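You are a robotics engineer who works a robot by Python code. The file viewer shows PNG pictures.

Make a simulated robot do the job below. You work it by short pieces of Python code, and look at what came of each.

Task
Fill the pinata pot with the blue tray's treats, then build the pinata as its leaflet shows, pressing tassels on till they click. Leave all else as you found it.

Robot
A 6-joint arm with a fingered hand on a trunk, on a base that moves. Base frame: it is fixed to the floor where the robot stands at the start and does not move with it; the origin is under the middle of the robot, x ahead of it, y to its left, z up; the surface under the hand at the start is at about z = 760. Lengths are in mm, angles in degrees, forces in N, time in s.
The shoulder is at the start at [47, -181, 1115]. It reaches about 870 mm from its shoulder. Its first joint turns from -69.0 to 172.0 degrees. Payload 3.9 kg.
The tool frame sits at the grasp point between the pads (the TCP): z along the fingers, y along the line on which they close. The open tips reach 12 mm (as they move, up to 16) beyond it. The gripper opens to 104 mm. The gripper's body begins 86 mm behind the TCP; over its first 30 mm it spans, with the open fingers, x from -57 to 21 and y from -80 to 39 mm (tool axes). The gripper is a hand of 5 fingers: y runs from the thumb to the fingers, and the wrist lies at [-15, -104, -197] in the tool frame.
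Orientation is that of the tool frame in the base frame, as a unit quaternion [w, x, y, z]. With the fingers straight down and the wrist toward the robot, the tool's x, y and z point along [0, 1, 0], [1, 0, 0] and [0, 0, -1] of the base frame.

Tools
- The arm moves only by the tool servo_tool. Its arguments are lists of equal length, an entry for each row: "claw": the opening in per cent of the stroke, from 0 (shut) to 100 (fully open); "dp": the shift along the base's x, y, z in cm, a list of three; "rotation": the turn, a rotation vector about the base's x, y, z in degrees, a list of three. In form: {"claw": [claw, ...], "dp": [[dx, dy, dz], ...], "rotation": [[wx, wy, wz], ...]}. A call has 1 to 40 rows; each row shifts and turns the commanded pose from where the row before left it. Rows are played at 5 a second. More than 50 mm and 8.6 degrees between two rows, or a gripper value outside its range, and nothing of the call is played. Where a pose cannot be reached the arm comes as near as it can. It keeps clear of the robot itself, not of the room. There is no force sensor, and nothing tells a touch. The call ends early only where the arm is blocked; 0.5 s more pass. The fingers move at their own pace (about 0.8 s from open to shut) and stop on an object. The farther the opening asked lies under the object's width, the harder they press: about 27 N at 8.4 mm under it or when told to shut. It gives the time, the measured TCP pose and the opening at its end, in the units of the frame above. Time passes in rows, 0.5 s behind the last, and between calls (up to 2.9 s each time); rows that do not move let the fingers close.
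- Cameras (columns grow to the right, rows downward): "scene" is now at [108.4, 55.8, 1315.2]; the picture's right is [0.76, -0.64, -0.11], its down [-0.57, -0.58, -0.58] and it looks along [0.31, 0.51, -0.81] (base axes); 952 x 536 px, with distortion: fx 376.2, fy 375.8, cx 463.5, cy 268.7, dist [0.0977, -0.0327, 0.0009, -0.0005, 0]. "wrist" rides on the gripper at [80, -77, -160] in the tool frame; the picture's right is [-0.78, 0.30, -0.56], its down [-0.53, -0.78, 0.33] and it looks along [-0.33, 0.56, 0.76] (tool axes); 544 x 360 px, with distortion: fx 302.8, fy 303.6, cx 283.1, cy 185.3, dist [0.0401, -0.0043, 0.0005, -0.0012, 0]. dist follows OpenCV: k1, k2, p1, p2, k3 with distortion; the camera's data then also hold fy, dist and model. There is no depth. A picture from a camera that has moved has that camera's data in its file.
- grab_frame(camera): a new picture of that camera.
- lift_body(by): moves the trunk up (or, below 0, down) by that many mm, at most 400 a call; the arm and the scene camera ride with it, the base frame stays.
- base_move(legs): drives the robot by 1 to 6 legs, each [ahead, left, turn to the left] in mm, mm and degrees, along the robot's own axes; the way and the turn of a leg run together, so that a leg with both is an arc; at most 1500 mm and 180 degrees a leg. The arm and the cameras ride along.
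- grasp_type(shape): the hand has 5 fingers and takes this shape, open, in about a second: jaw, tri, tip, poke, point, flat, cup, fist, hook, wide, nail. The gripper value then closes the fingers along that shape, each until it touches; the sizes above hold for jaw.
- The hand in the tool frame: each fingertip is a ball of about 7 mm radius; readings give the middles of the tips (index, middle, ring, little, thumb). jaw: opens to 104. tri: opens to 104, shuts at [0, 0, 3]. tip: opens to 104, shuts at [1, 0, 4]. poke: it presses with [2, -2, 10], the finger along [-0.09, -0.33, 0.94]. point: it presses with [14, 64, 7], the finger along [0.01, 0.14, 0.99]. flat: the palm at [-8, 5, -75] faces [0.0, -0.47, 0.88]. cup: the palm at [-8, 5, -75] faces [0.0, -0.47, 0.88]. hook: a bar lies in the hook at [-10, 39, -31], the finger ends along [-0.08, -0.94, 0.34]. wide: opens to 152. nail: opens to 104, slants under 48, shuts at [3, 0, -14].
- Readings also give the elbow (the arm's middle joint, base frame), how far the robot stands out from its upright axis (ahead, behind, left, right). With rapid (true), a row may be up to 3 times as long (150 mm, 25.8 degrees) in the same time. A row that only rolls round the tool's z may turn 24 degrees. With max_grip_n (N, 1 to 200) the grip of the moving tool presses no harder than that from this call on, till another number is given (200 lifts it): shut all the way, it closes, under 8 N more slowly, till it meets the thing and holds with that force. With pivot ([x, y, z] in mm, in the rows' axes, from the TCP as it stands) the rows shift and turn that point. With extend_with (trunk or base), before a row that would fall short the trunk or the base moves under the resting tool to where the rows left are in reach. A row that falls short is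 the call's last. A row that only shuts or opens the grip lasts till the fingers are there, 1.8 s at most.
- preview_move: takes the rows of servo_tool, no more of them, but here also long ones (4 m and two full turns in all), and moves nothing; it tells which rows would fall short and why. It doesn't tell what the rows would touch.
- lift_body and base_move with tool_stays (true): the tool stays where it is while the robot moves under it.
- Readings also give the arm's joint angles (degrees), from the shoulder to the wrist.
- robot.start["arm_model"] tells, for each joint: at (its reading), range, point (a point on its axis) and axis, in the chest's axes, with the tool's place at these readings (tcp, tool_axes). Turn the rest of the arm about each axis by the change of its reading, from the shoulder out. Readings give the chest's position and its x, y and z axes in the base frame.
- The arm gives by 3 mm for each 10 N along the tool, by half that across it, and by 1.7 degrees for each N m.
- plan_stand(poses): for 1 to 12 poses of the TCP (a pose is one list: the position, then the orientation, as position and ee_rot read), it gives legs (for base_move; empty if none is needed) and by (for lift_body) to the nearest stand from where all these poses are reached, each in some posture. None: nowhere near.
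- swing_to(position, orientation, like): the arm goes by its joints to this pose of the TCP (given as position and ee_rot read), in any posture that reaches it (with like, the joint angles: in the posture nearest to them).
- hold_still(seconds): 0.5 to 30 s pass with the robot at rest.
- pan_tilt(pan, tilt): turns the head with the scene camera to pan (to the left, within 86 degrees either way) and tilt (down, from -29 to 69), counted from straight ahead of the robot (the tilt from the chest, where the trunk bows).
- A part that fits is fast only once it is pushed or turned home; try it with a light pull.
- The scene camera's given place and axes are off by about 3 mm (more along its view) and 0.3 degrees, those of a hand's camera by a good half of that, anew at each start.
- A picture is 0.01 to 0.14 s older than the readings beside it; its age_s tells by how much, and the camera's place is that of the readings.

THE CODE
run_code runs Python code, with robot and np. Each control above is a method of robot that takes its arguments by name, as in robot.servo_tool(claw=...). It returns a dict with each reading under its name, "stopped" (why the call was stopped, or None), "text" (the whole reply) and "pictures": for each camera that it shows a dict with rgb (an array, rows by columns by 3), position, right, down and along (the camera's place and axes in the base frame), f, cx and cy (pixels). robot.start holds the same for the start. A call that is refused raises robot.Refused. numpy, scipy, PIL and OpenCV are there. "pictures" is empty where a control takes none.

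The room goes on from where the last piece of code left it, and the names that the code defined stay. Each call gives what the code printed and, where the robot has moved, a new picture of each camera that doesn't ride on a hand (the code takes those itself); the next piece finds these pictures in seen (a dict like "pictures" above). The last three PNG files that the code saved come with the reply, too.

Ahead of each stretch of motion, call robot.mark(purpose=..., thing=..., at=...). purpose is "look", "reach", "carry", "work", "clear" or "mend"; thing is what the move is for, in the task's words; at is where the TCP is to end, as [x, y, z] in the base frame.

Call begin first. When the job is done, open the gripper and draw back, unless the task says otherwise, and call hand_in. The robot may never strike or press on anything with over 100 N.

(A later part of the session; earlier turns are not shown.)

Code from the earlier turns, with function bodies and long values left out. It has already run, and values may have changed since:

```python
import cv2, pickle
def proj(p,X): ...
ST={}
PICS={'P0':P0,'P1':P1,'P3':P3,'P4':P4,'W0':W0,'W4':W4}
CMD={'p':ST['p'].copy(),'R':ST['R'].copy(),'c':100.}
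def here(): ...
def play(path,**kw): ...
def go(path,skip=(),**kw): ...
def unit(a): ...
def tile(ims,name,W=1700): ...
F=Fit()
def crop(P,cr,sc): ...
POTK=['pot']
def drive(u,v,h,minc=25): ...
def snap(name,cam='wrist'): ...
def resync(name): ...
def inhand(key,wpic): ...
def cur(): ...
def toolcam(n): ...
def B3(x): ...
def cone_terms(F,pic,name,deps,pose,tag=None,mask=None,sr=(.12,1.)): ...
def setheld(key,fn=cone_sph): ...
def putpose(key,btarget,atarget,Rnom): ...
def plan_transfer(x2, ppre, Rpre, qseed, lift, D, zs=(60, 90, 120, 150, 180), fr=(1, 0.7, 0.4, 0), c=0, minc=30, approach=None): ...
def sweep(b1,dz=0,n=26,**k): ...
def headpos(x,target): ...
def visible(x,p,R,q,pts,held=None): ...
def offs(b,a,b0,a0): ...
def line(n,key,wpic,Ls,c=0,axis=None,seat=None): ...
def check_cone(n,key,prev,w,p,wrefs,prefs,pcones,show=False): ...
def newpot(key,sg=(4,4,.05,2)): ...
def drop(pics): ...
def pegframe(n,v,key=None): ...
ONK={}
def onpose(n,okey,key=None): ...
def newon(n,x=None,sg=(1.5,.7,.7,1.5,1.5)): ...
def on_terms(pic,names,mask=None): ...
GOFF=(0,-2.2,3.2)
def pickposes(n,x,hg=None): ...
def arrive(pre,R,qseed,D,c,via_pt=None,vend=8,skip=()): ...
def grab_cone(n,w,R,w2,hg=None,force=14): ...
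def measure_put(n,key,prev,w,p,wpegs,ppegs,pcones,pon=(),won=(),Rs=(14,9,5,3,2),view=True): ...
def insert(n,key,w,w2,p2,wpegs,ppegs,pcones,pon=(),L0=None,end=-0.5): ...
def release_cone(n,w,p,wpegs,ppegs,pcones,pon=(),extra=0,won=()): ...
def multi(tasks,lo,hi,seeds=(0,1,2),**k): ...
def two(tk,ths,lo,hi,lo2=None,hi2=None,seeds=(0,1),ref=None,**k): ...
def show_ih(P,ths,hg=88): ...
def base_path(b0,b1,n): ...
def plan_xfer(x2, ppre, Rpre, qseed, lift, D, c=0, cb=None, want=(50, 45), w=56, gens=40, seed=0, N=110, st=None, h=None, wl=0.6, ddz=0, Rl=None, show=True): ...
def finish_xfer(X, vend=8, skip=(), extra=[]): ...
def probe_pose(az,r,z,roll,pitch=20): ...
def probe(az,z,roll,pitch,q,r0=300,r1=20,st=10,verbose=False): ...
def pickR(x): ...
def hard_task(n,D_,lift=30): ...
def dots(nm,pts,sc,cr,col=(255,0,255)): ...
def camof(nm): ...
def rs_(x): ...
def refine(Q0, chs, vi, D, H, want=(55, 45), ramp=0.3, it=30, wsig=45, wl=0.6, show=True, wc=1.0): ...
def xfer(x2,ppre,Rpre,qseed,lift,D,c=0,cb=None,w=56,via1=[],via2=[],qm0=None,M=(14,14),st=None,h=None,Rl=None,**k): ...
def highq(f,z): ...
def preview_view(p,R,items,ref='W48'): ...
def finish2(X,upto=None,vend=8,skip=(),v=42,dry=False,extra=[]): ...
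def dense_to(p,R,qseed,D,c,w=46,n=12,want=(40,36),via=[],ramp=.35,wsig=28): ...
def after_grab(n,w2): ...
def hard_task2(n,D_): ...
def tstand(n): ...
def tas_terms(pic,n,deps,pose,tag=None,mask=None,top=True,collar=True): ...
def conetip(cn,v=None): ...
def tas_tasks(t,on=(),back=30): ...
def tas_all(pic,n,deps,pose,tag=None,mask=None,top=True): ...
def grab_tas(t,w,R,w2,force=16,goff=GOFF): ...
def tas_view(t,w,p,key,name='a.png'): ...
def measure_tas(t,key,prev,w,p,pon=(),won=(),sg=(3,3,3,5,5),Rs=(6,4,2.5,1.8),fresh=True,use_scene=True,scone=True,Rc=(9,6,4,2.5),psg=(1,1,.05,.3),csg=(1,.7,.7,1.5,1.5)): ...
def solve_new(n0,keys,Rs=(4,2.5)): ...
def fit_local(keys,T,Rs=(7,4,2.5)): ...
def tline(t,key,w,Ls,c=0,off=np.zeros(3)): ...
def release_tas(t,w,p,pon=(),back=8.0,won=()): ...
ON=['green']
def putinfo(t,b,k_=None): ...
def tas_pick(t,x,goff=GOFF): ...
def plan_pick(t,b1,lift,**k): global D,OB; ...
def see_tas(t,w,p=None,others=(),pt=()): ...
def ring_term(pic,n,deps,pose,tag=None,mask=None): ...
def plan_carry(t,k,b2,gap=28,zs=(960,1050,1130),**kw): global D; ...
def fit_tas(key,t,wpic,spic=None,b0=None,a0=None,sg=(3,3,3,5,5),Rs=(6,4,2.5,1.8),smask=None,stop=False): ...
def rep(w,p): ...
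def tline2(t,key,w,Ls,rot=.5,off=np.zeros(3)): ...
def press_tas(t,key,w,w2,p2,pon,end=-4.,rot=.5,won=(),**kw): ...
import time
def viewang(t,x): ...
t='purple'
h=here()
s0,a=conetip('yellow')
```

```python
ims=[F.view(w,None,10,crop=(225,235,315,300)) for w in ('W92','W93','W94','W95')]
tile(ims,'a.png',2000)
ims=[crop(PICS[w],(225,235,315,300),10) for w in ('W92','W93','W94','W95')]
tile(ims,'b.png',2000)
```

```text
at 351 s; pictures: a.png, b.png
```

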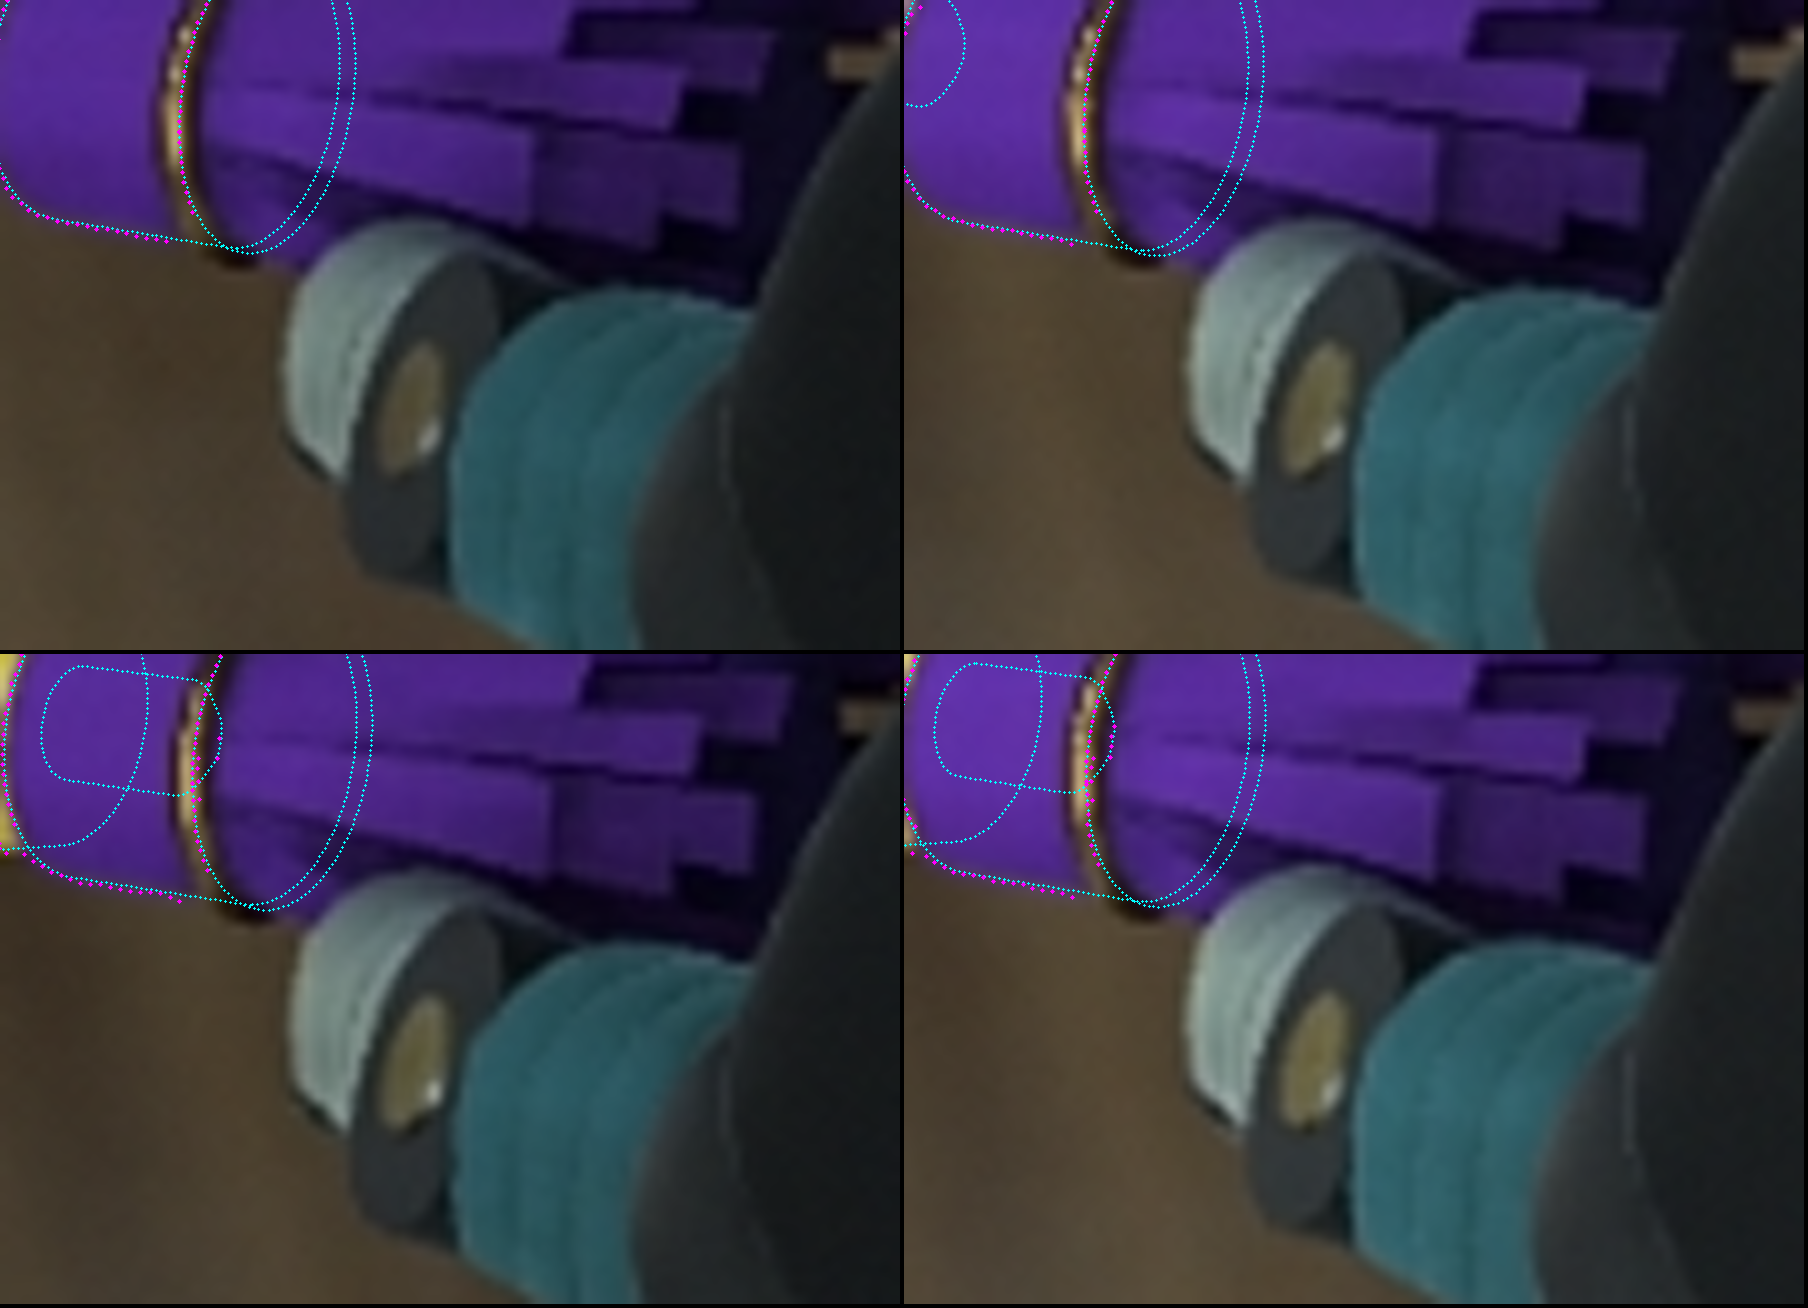

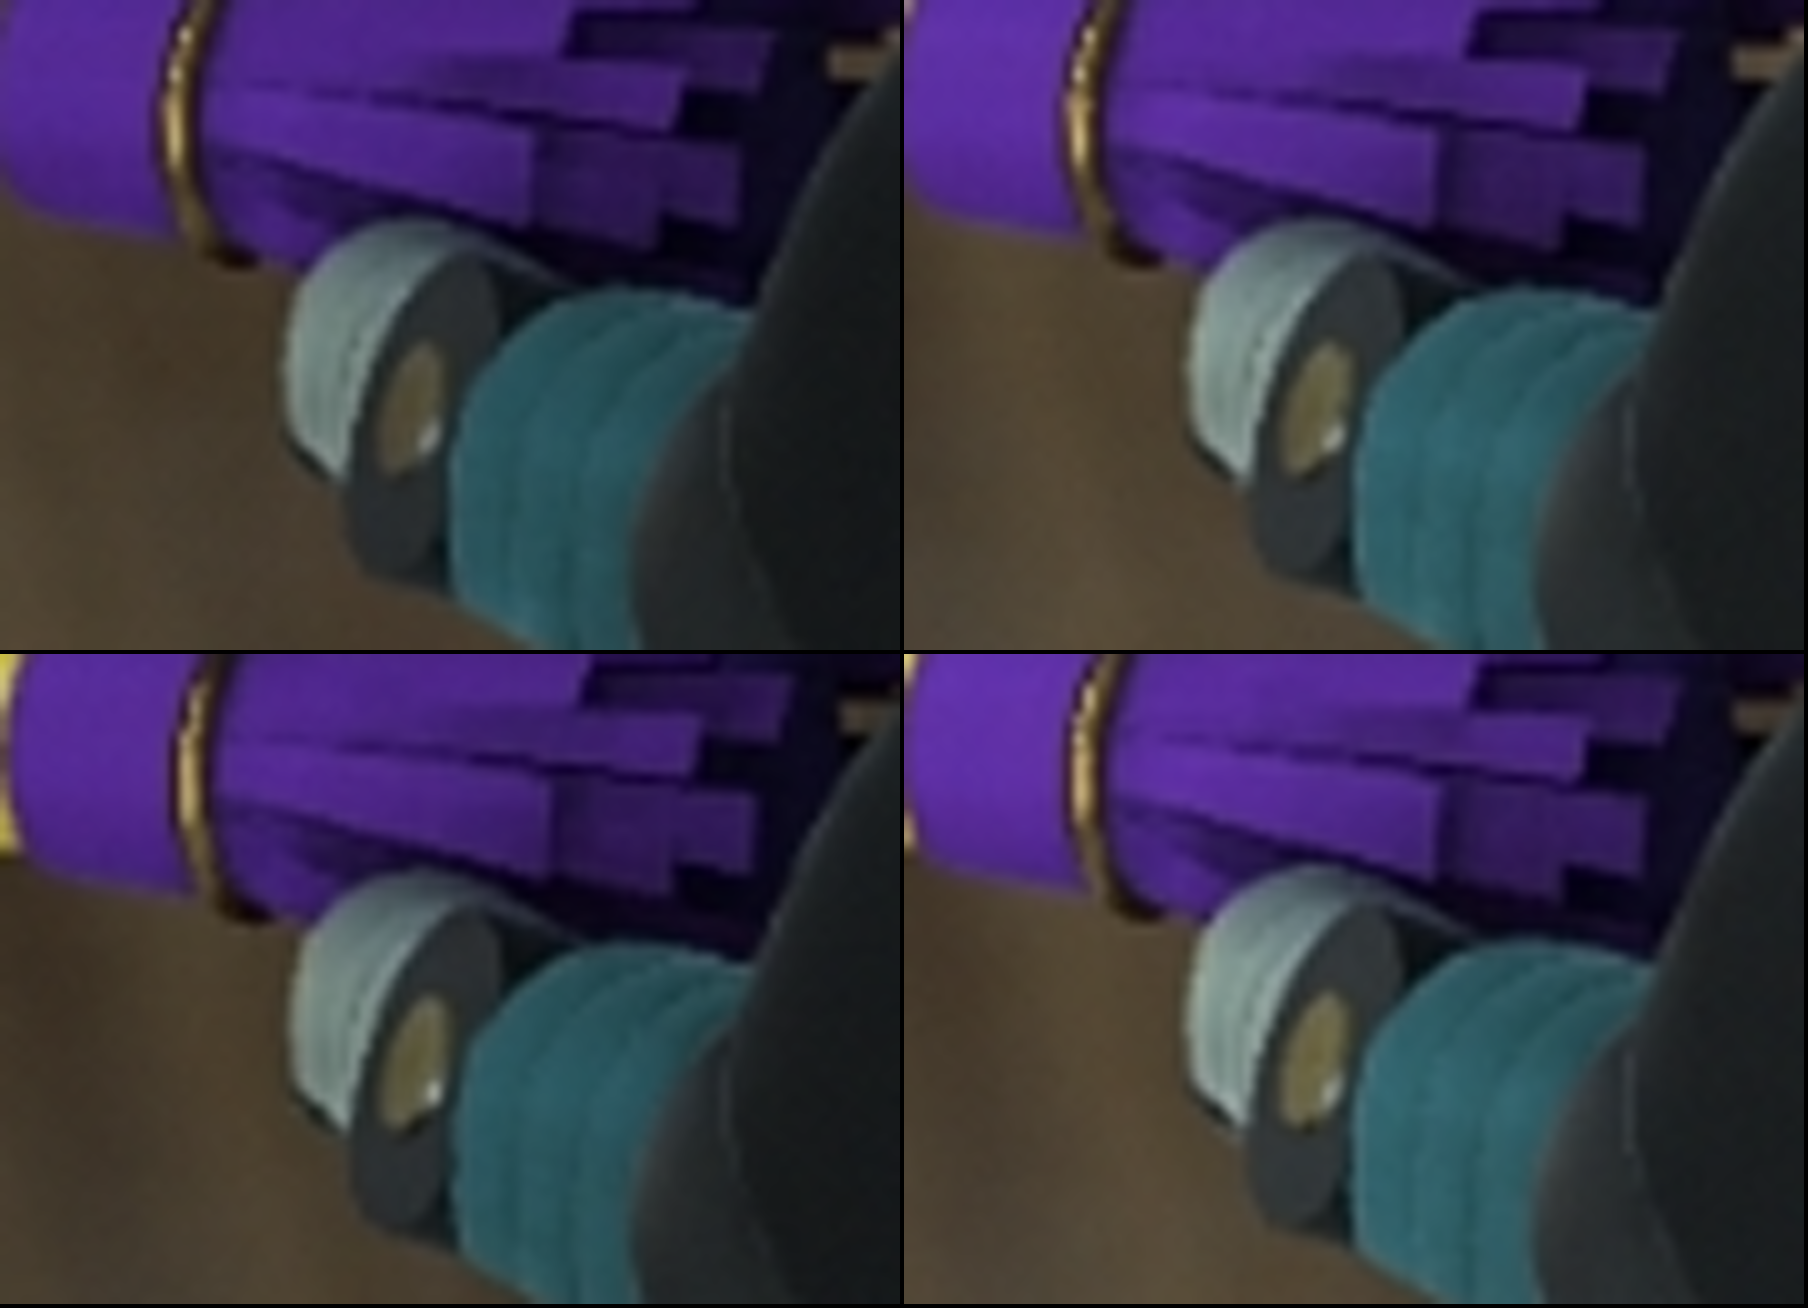

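```python
def circ(c,a,r,n=90):
    e1=unit(np.cross(a,[.3,.2,.9]));e2=np.cross(a,e1);th=np.linspace(0,2*np.pi,n);return c+r*(np.outer(np.cos(th),e1)+np.outer(np.sin(th),e2))
def drawc(w,box,sc,curves):
    im=np.array(crop(PICS[w],box,sc)).copy()
    for P,col in curves:
        uv=(proj(F.cam(w),P)-np.array(box[:2])+.5)*sc
        for u in uv: cv2.circle(im,(int(u[0]),int(u[1])),1,col,-1)
    return im
import cv2
print(F.v['cs'],F.v['ts'])
ims=[];box=(175,212,255,266)
for w,ck,pk,ik in (('W92','on_yellow1','pot_W92','ih_W92'),('W93','on_yellow1','pot_W92','ih_W93'),('W94','on_yellow2','pot_W94','ih_W94'),('W95','on_yellow3','pot_W95','ih_W95')):
    o,p_=ONK['yellow'],POTK[0];ONK['yellow']=ck;POTK[0]=pk;s0,a=conetip('yellow');ONK['yellow']=o;POTK[0]=p_
    tb,ta=inhand(ik,w)(F.v)
    ims.append(drawc(w,box,12,[(circ(s0,a,F.v['cs'][3] if len(F.v['cs'])>3 else 8),(255,0,0)),(circ(s0,a,3.8),(0,255,255)),(circ(s0+a*10,a,3.8),(0,255,255)),(circ(tb,ta,9.9),(0,255,0))]))
tile(ims,'a.png',2000)
```

```text
[ 29.    8.1 118.8   3.8 128.8  13.4  26.7] [ 9.9 14.  12.5 50.8]
at 351 s; pictures: a.png
```

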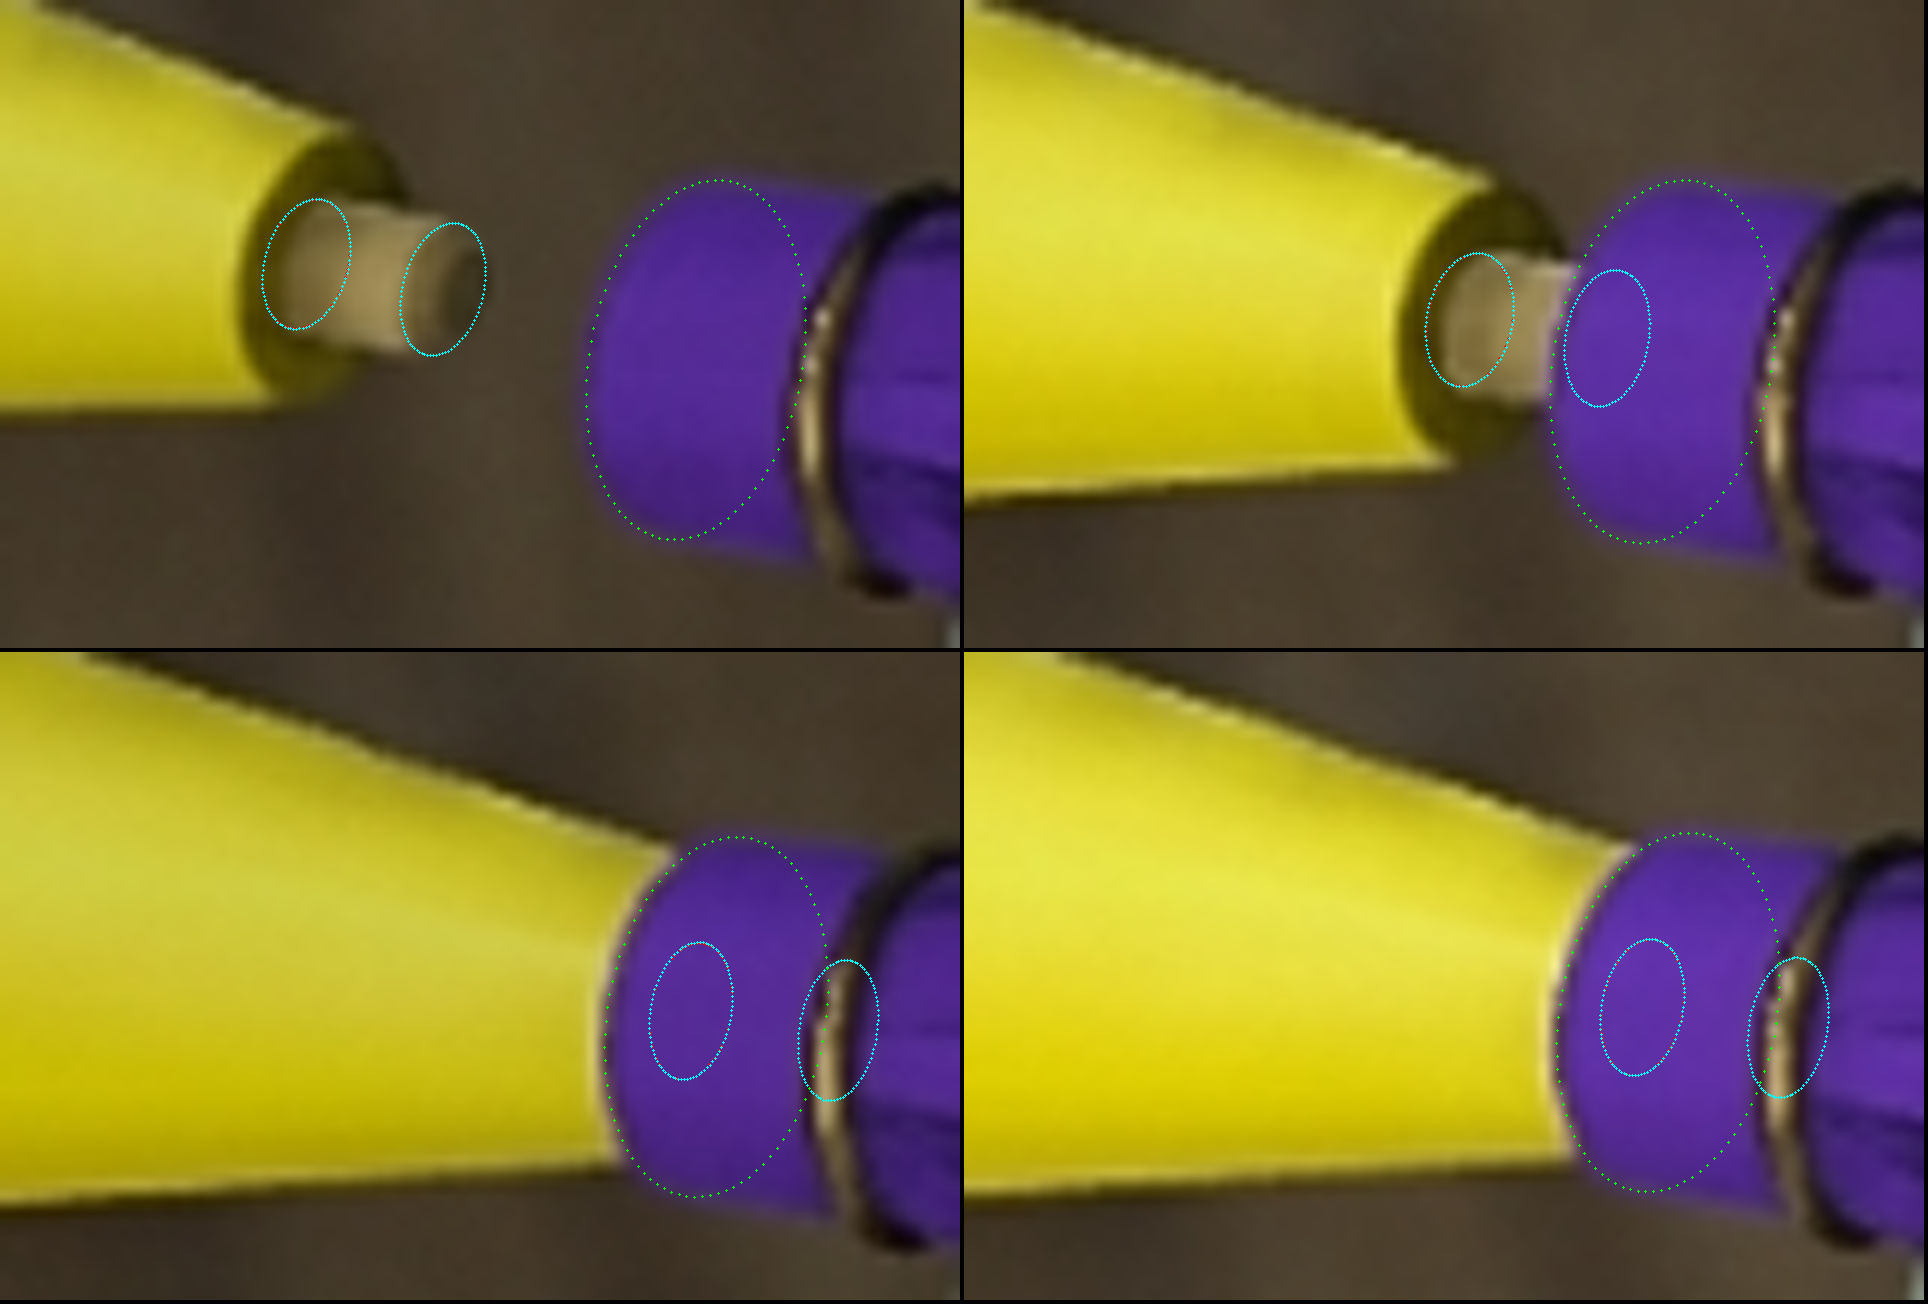

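```python
release_tas(t,'W96','P70',['pink','red','orange','green'],back=10.5);ON.append(t)
```

```text
t 352.1 p [668.4 308.3 943.7] err [ 4.  -2.1  2.7] [ 0.  -0.4 -0.2] w 14.2 q [ 36.  55.   0.  64.  72. -84.  10.] stopped None
err along 5.2
t 353.7 p [663.7 310.4 939.4] err [-0.7 -0.  -1.6] [ 0.  -0.  -0.1] w 50.4 q [ 36.  55.   0.  64.  73. -84.  10.] stopped None
on_yellow4 [4.22, -1.23, -0.31, 0.2, -1.1] +- 
pot_W96 [437.24, 378.91, 829.61, 221.99] +- 
tassel on tip: along 1.3 side -0.1 vert 0.0 | tilt side 0.3 vert 0.7
at 354 s; pictures: scene, a.png
```

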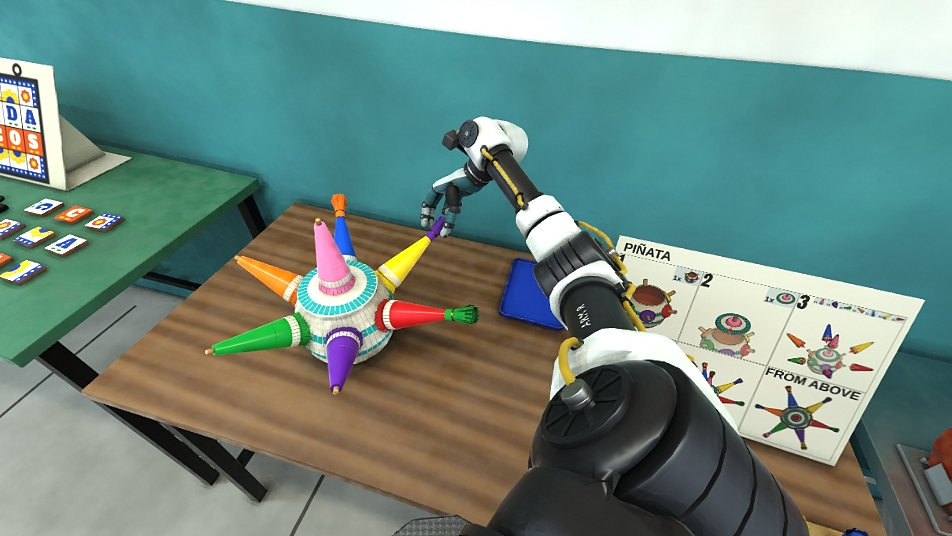

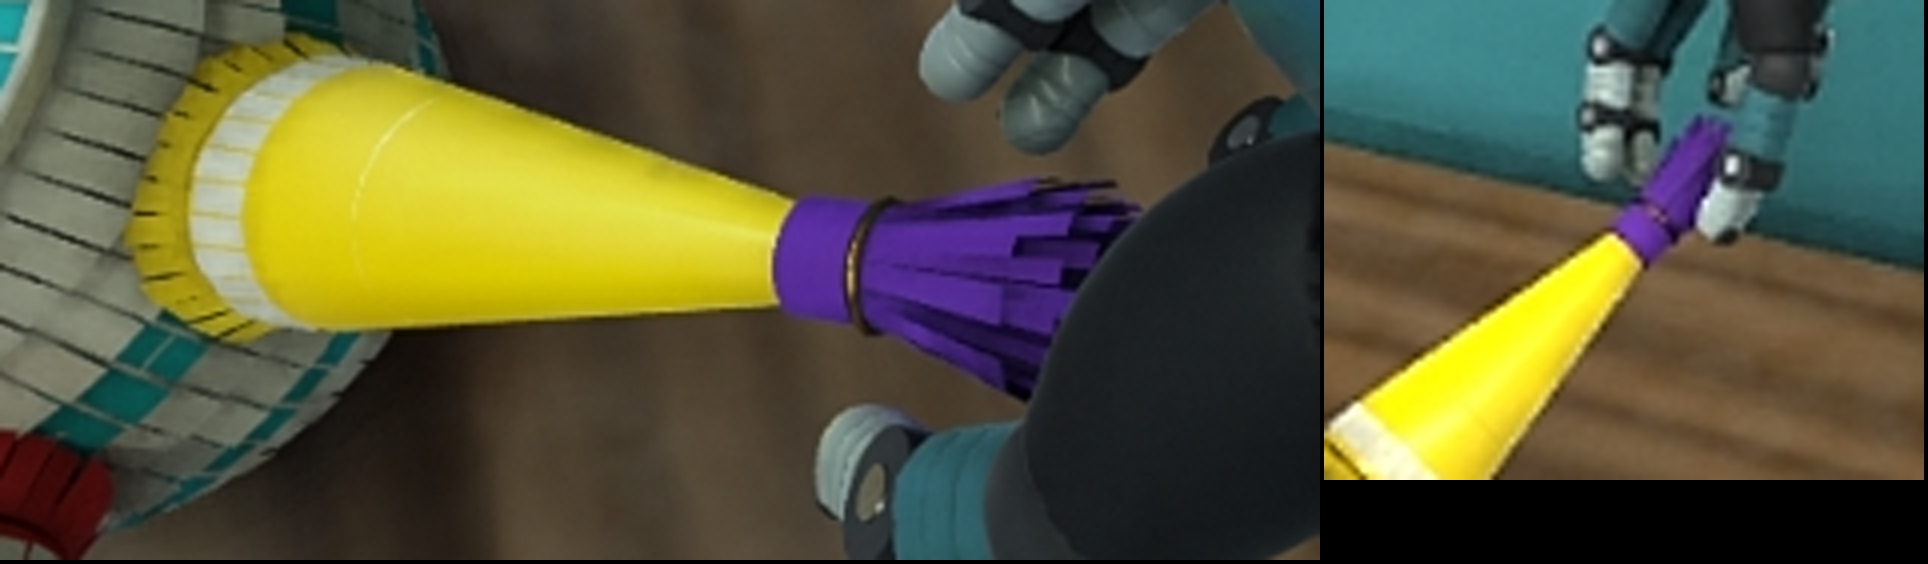

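```python
t='blue';tk=tas_tasks(t,ON,back=30);t0=time.time()
b2=multi([tk[1]],[-520,100,60,110,36,0,-90],[24,800,100,110,36,0,40],seeds=(0,1),ref=(np.array([-400,-400,75,110.]),ST['q']),wq=0.0,wd=0.006);putinfo(t,b2)
b1=multi([tk[0]],[-450,-900,65,110,36,-60,0],[24,0,90,110,36,70,0],seeds=(0,1),ref=(b2[0][:4],b2[2][1][0]),wq=0.03,wd=0.006)
print(time.time()-t0)
```

```text
alts [([-275, 442, 76, 110, 36, 0, -29], np.float64(25.2))]
x [-280.0, 458.0, 75.0, 110.0, 36.0, 0.0, -31.0] score 25.2
     q [31, 30, 0, 53, -32, -81, -50] margin,arm,hand (34.0, 90.0, 29.0)
     q [37, 28, 0, 49, -36, -80, -50] margin,arm,hand (34.0, 90.0, 52.0)
   vis [69, 39, 30, 19] pan -61 tilt 36 dist 875 angle between views 39
  alts [([-396, -402, 66, 110, 36, 9, 0], np.float64(23.3))]
x [-397.0, -336.0, 65.0, 110.0, 36.0, 8.0, 0.0] score 23.4
     q [12, 47, 0, 48, -5, -61, 35] margin,arm,hand (34.0, 66.0, 29.0)
     q [6, 55, 0, 63, 5, -72, 34] margin,arm,hand (37.0, 90.0, 74.0)
23.090505361557007
at 354 s; pictures: none, as the robot has not moved
```

```python
s0,a=conetip('yellow');lift=-ST['R'][:,2]*40;print(lift)
X,g,Rk=plan_pick(t,b1,lift,want=(65,65))
```

```text
[22.7 -0.4 32.9]
cost 864 len 927 direct 790 margin 21.0 sig 49.0
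  arm  [76, 78, 80, 82, 85, 88, 90, 90, 90, 90, 90, 90, 90, 90, 90, 90, 90, 90, 90, 90, 90, 90, 90, 90, 90, 90, 90, 90, 90, 90, 90, 90, 90, 90, 90, 90, 90, 90, 90, 90]
  hand [14, 18, 23, 28, 32, 36, 40, 44, 48, 51, 54, 57, 60, 63, 61, 80, 111, 111, 85, 64, 63, 85, 107, 111, 111, 111, 111, 111, 111, 111, 111, 111, 100, 93, 84, 71, 59, 52, 44, 27]
  ql [ 48.  53.   0.  53.  66. -90.   4.] qm [ 44.  57.   0.  67.  54. -94.  13.] qp [ 13.  52.   0.  62.   1. -72.  34.] 
  mid [ 719.6  275.5 1012.9] after [ 438.4 -246.2 1012.9]
rows 7 ikerr 0.1 at 6 margin 21.0 at 6 maxdq 5.0 qend [ 44.  57.   0.  67.  54. -94.  13.] 
  near [((0, 0), 'hand_tas_purple'), ((29, 0), 'hand_cone_yellow')]
sweep ('tas_purple', 52) legs 199 max u 24
[[687, 310, 974], [696, 303, 985], [704, 296, 994], [711, 287, 1002], [717, 278, 1010], [686, 190, 1013], [629, 65, 1013], [564, -55, 1013], [491, -172, 1013], [447, -260, 1000], [470, -304, 962], [489, -350, 926], [504, -399, 890], [513, -451, 855]]
at 354 s; pictures: none, as the robot has not moved
```

```python
go(X['p1']);robot.mark(purpose='reach',thing='blue tassel',at=g.tolist());drive(*b1[0][:3],minc=35);finish2(X)
see_tas(t,'W97',others=[]);snap('P71','scene');print(F.v['t_blue'],F.sd('t_blue'))
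```

```text
rows 7 ikerr 0.1 at 6 margin 21.0 at 6 maxdq 5.0 qend [ 44.  57.   0.  67.  54. -94.  13.] 
  near [((0, 0), 'hand_tas_purple'), ((29, 0), 'hand_cone_yellow')]
t 355.5 p [ 718.9  274.5 1013.1] err [-0.7 -1.   0.2] [ 0.2 -0.1  0.2] w 50.6 q [ 42.  58.   0.  69.  56. -94.  15.] stopped None
sweep ('tas_purple', 52) legs 199 max u 24
base [-312.3 -421.3   65.3] uv [-397.9 -341.6] p [ 436.4 -248.5 1011.6] stopped None t 358.6 out [530.0, 322.0, 284.0, 698.0]
rows 11 ikerr 0.1 at 5 margin 22.0 at 0 maxdq 8.0 qend [ 14.  52.   0.  61.   1. -72.  34.] 
  near [((27, 10), 'hand_tas_blue')]
t 361.8 p [ 511.  -449.8  855.2] err [-1.8  1.1  0.2] [ 0.  -0.3  0.3] w 50.6 q [ 12.  52.   0.  63.   1. -73.  35.] stopped None
W97 [-0.09, 0.67, -0.13, 0.07, 0.01, 0.02] +- [0.35, 0.35, 0.53, 0.08, 0.07, 0.09]
t_blue [512.9, -466.96] +- [0.16, 0.13]
[ 512.9 -467. ] [0.2 0.1]
at 362 s; pictures: scene, a.png
```

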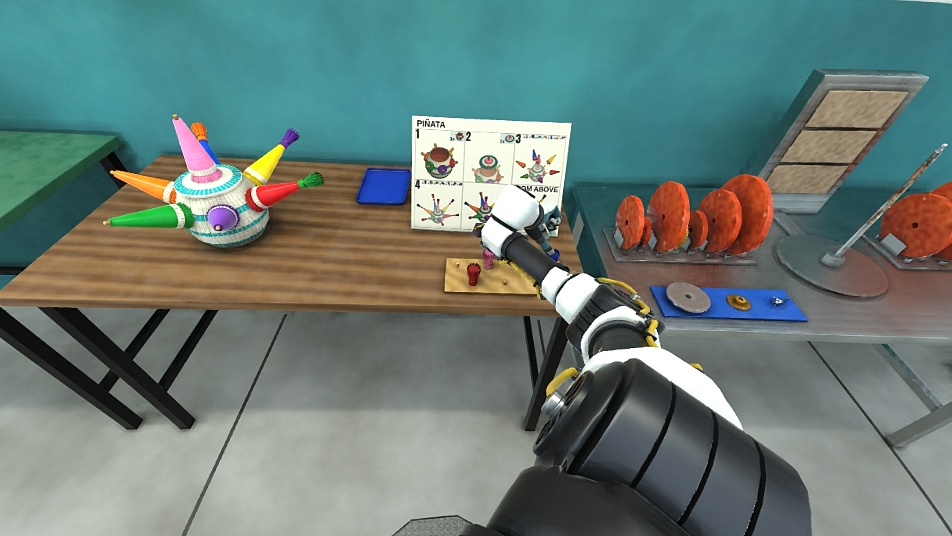

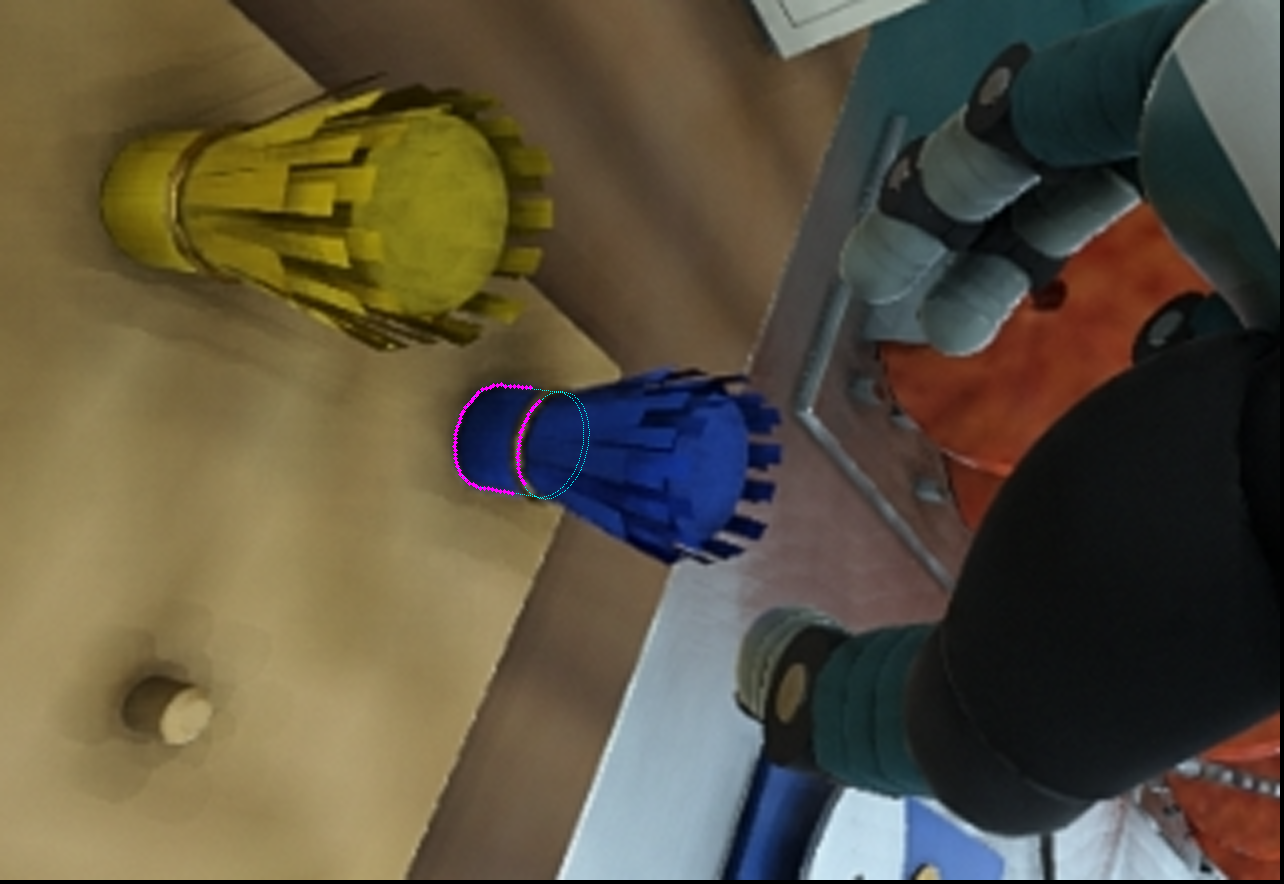

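```python
k=grab_tas(t,'W97',Rk,'W98',force=16,goff=GOFF)
X=plan_carry(t,k,b2,gap=26,want=(70,70))
```

```text
true tcp [ 510.2 -450.3  855.2] cmd [ 512.8 -450.9  855. ] [-0.  -0.2  0.2]
rows 6 ikerr 0.0 at 4 margin 36.0 at 4 maxdq 4.0 qend [ 16.  47.   0.  50.  -5. -63.  35.] 
  near [((27, 5), 'hand_tas_yellow'), ((29, 5), 'hand_table'), ((39, 5), 'hand_tas_red')]
t 364.5 p [ 516.3 -465.8  807.7] err [ 1.5 -1.   2.1] [ 0.1 -0.1  0.1] w 16.9 q [ 15.  48.   0.  52.  -3. -64.  36.] stopped None
[[8.8, 11.7, 4.0], [-9.2, 14.0, 2.9], [-25.1, -7.7, -56.4], [-35.1, -8.1, -64.7], [0.8, -17.4, 3.4]]
ih_W98 base [22.4 -4.7 33.4] tilt 35.7 1.5 axis at pads [ 0.4 -3.7  2.8] sd [0.68, 0.83, 2.14, 0.86, 1.3]
[ 512.  -467.9  767.5] [ 1.3  0.4 57.3] stood at [ 512.9 -467.   767. ]
cost 1199 len 1343 direct 1122 margin 13.0 sig 69.0
  arm  [89, 90, 90, 90, 90, 90, 90, 90, 90, 90, 90, 90, 90, 90, 90, 90, 90, 90, 90, 90, 90, 90, 90, 90, 90, 90, 90, 90, 90, 90, 90, 90, 90, 90, 90, 90, 90, 90, 90, 90]
  hand [29, 52, 59, 64, 67, 73, 81, 92, 106, 108, 108, 108, 108, 108, 108, 108, 108, 108, 108, 85, 74, 70, 66, 71, 69, 94, 108, 101, 92, 84, 76, 68, 60, 53, 46, 40, 33, 27, 20, 13]
  ql [ 14.  50.   0.  56.  -1. -68.  35.] qm [  27.   29.    0.   88.  -37. -102.  -35.] qp [ 41.  28.   0.  51. -35. -81. -50.] 
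  mid [ 375.1 -311.2 1015.7] after [ 285.   608.5 1015.7]
rows 12 ikerr 0.1 at 11 margin 13.0 at 11 maxdq 10.0 qend [  27.   29.    0.   88.  -37. -102.  -35.] 
  near [((8, 0), 'held_table'), ((32, 0), 'hand_tas_yellow'), ((35, 0), 'hand_table'), ((40, 0), 'held_tas_yellow')]
sweep ('cone_purple', 65) legs 236 max u -280
[[515, -465, 834], [503, -451, 901], [471, -411, 939], [432, -367, 972], [390, -325, 1005], [371, -169, 1016], [359, 44, 1016], [338, 257, 1016], [309, 468, 1016], [292, 613, 1011], [314, 625, 997], [336, 636, 983], [358, 644, 968], [382, 643, 951]]
at 365 s; pictures: scene, a.png
```

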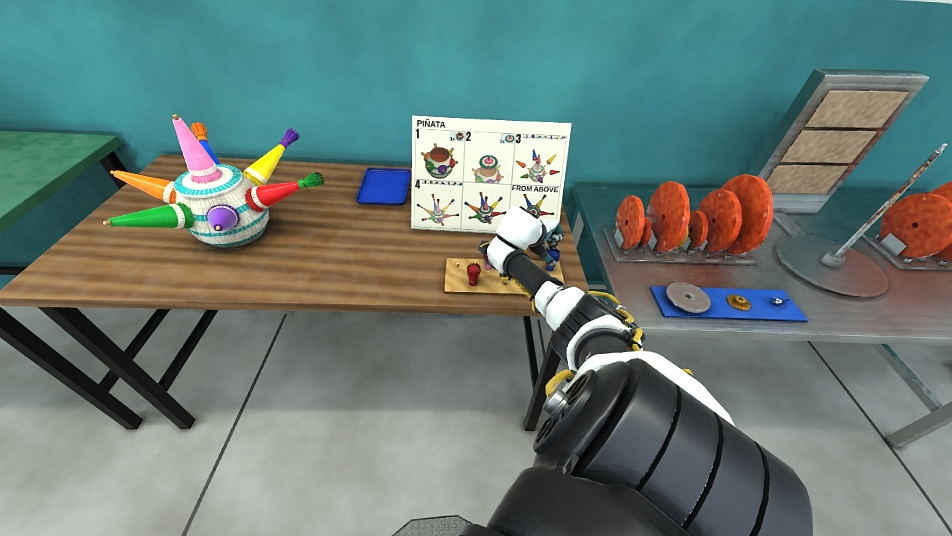

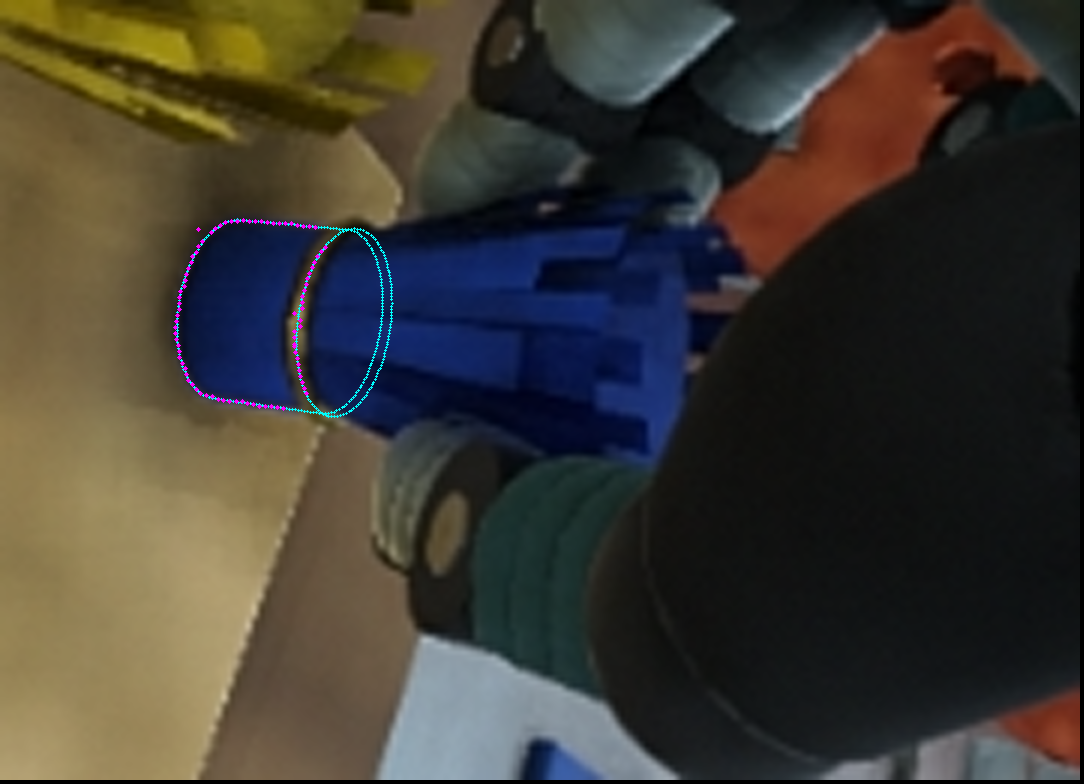

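```python
robot.mark(purpose='carry',thing='blue tassel',at=X['ppre'].tolist());r=go(X['p1']);assert ST['r']['stopped'] is None and np.linalg.norm(ST['p']-CMD['p'])<5
drive(*b2[0][:3],minc=40);finish2(X);snap('W99');snap('P72','scene');print(ST['r']['fingertips'])
measure_tas(t,'ih_W99',k,'W99','P72',['pink','green','purple'],[],Rc=(9,7,5,4,2.5));rep('W99','P72')
```

```text
rows 12 ikerr 0.1 at 11 margin 13.0 at 11 maxdq 10.0 qend [  27.   29.    0.   88.  -37. -102.  -35.] 
  near [((8, 0), 'held_table'), ((32, 0), 'hand_tas_yellow'), ((35, 0), 'hand_table'), ((40, 0), 'held_tas_yellow')]
t 367.7 p [ 376.1 -311.  1016. ] err [1.  0.2 0.3] [ 0.   0.1 -0.5] w 15.5 q [  27.   29.    0.   88.  -36. -103.  -35.] stopped None
sweep ('cone_purple', 66) legs 236 max u -280
base [-368.5  384.8   74.7] uv [-274.1  456.9] p [ 294.2  605.7 1016.7] stopped None t 373.2 out [500.0, 323.0, 284.0, 607.0]
rows 7 ikerr 0.1 at 6 margin 14.0 at 0 maxdq 8.0 qend [ 40.  28.   0.  53. -35. -82. -51.] 
  near [((13, 6), 'held_cone_orange'), ((43, 6), 'hand_cone_orange')]
t 374.9 p [381.5 644.8 950.4] err [-0.2  1.6 -0.6] [-0.1 -0.1  0.1] w 14.7 q [ 39.  28.   0.  55. -34. -83. -51.] stopped None
[[8.8, 11.7, 4.0], [-8.4, 14.5, 4.2], [-24.9, -3.7, -65.6], [-37.4, -5.3, -71.7], [-0.2, -18.2, 2.8]]
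ih_W99 base [20.3 -2.8 31.8] tilt 31.4 1.6 axis at pads [ 2.1 -1.8  1.9] sd [0.32, 0.31, 0.7, 0.8, 1.2]
W99 [0.19, 0.51, -0.03, 0.06, -0.02, 0.03] +- [0.44, 0.42, 0.5, 0.08, 0.08, 0.09]
P72 [-0.03, -0.0, -0.03, 0.03, -0.01, 0.01] +- [0.51, 0.5, 0.52, 0.04, 0.04, 0.07]
pot_W99 [437.53, 379.47, 829.61, 222.22] +- [0.5, 0.41, 0.05, 0.14]
on_orange1 [2.14, 0.5, -1.66, 0.19, -0.02] +- [0.55, 0.5, 0.44, 0.3, 0.12]
   in hand [20.4 -2.8 31.7] 31.4 1.6 sd [0.36, 0.38, 0.91, 0.81, 1.2] tip [394.2 583.6 925. ]
along 30.0 side 1.4 vert -0.2 | tilt side -3.9 vert -2.2
   res [('W99', 'held', 'Tblue', 53, -0.22, 0.3), ('W99', 'held_ring', 'Tblue', 27, -0.08, 0.06), ('P72', 'held', 'Tblue', 18, 0.08, 0.21)]
at 375 s; pictures: scene, a.png
```

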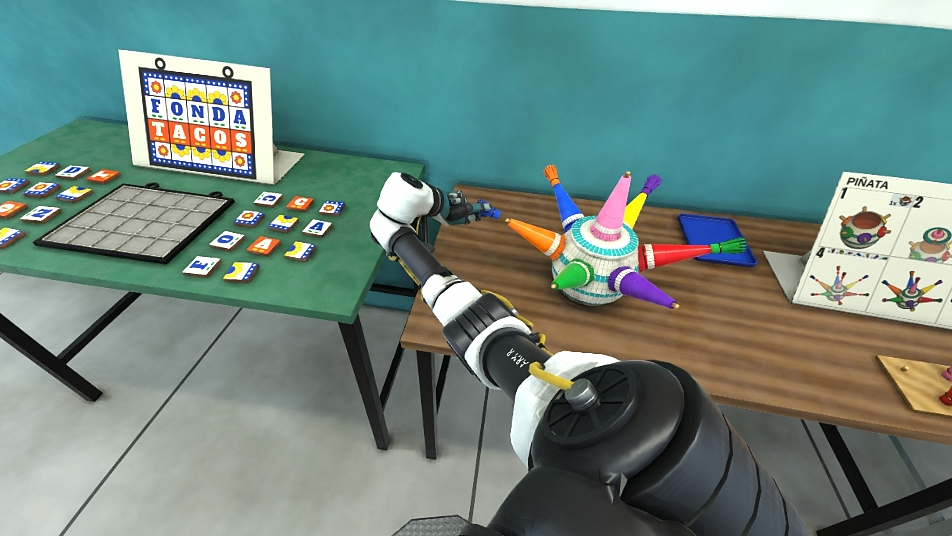

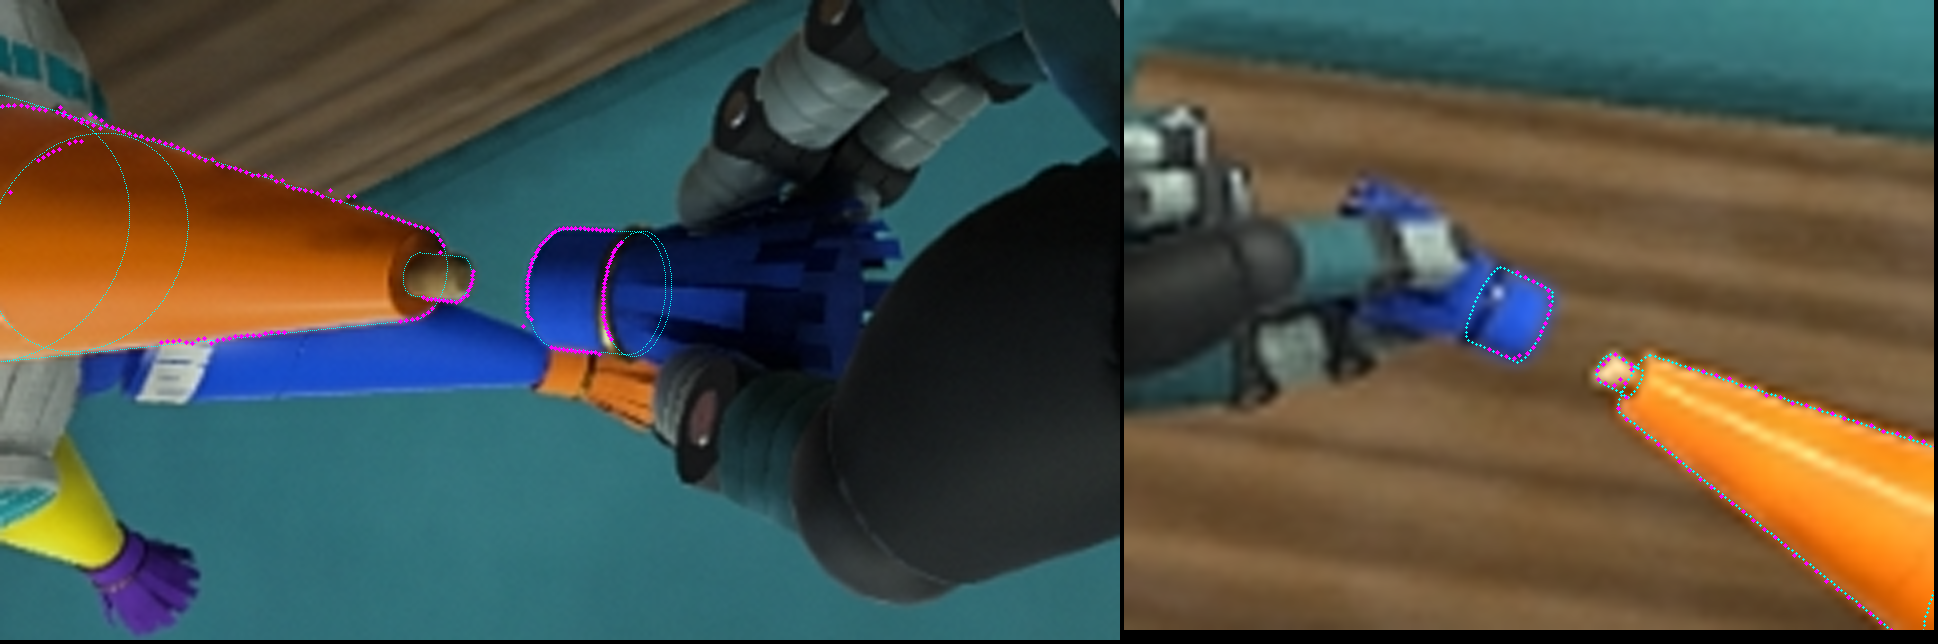

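```python
resync('W99');go(tline(t,'ih_W99','W99',[24,19,16,14.5]),('cone_orange',));snap('W100');snap('P73','scene')
measure_tas(t,'ih_W100','ih_W99','W100','P73',['pink','green','purple'],[],fresh=False,Rc=(4,2.5),Rs=(4,2.5,1.8));rep('W100','P73')
```

```text
true tcp [381.6 644.8 951.1] cmd [381.7 643.2 951. ] [-0.1 -0.1  0.2]
rows 4 ikerr 0.1 at 1 margin 31.0 at 3 maxdq 4.0 qend [ 40.  29.   0.  52. -32. -84. -49.] 
  near []
t 376.0 p [385.1 630.7 946. ] err [-0.8  0.  -0.1] [0.1 0.3 0.3] w 14.7 q [ 40.  30.   0.  54. -31. -85. -50.] stopped None
ih_W100 base [20.5 -2.5 31.9] tilt 32.4 2.0 axis at pads [ 1.7 -1.2  2.1] sd [0.39, 0.4, 0.75, 0.88, 1.41]
W100 [0.26, 0.35, 0.24, 0.02, -0.06, -0.02] +- [0.37, 0.3, 0.46, 0.07, 0.07, 0.07]
P73 [-0.07, 0.01, -0.17, 0.03, -0.01, 0.01] +- [0.5, 0.5, 0.51, 0.04, 0.04, 0.04]
pot_W99 [437.53, 379.47, 829.61, 222.22] +- 
on_orange1 [2.14, 0.5, -1.66, 0.19, -0.02] +- 
   in hand [20.2 -2.2 31.9] 31.6 1.4 sd [0.38, 0.45, 0.9, 0.85, 1.34] tip [394.2 583.6 925. ]
along 14.8 side 0.4 vert -0.3 | tilt side -0.2 vert 0.4
   res [('W100', 'held', 'Tblue', 39, -0.47, 0.81), ('W100', 'held_ring', 'Tblue', 31, -0.08, 0.18), ('P73', 'held', 'Tblue', 18, 0.08, 0.3)]
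at 376 s; pictures: scene, a.png
```

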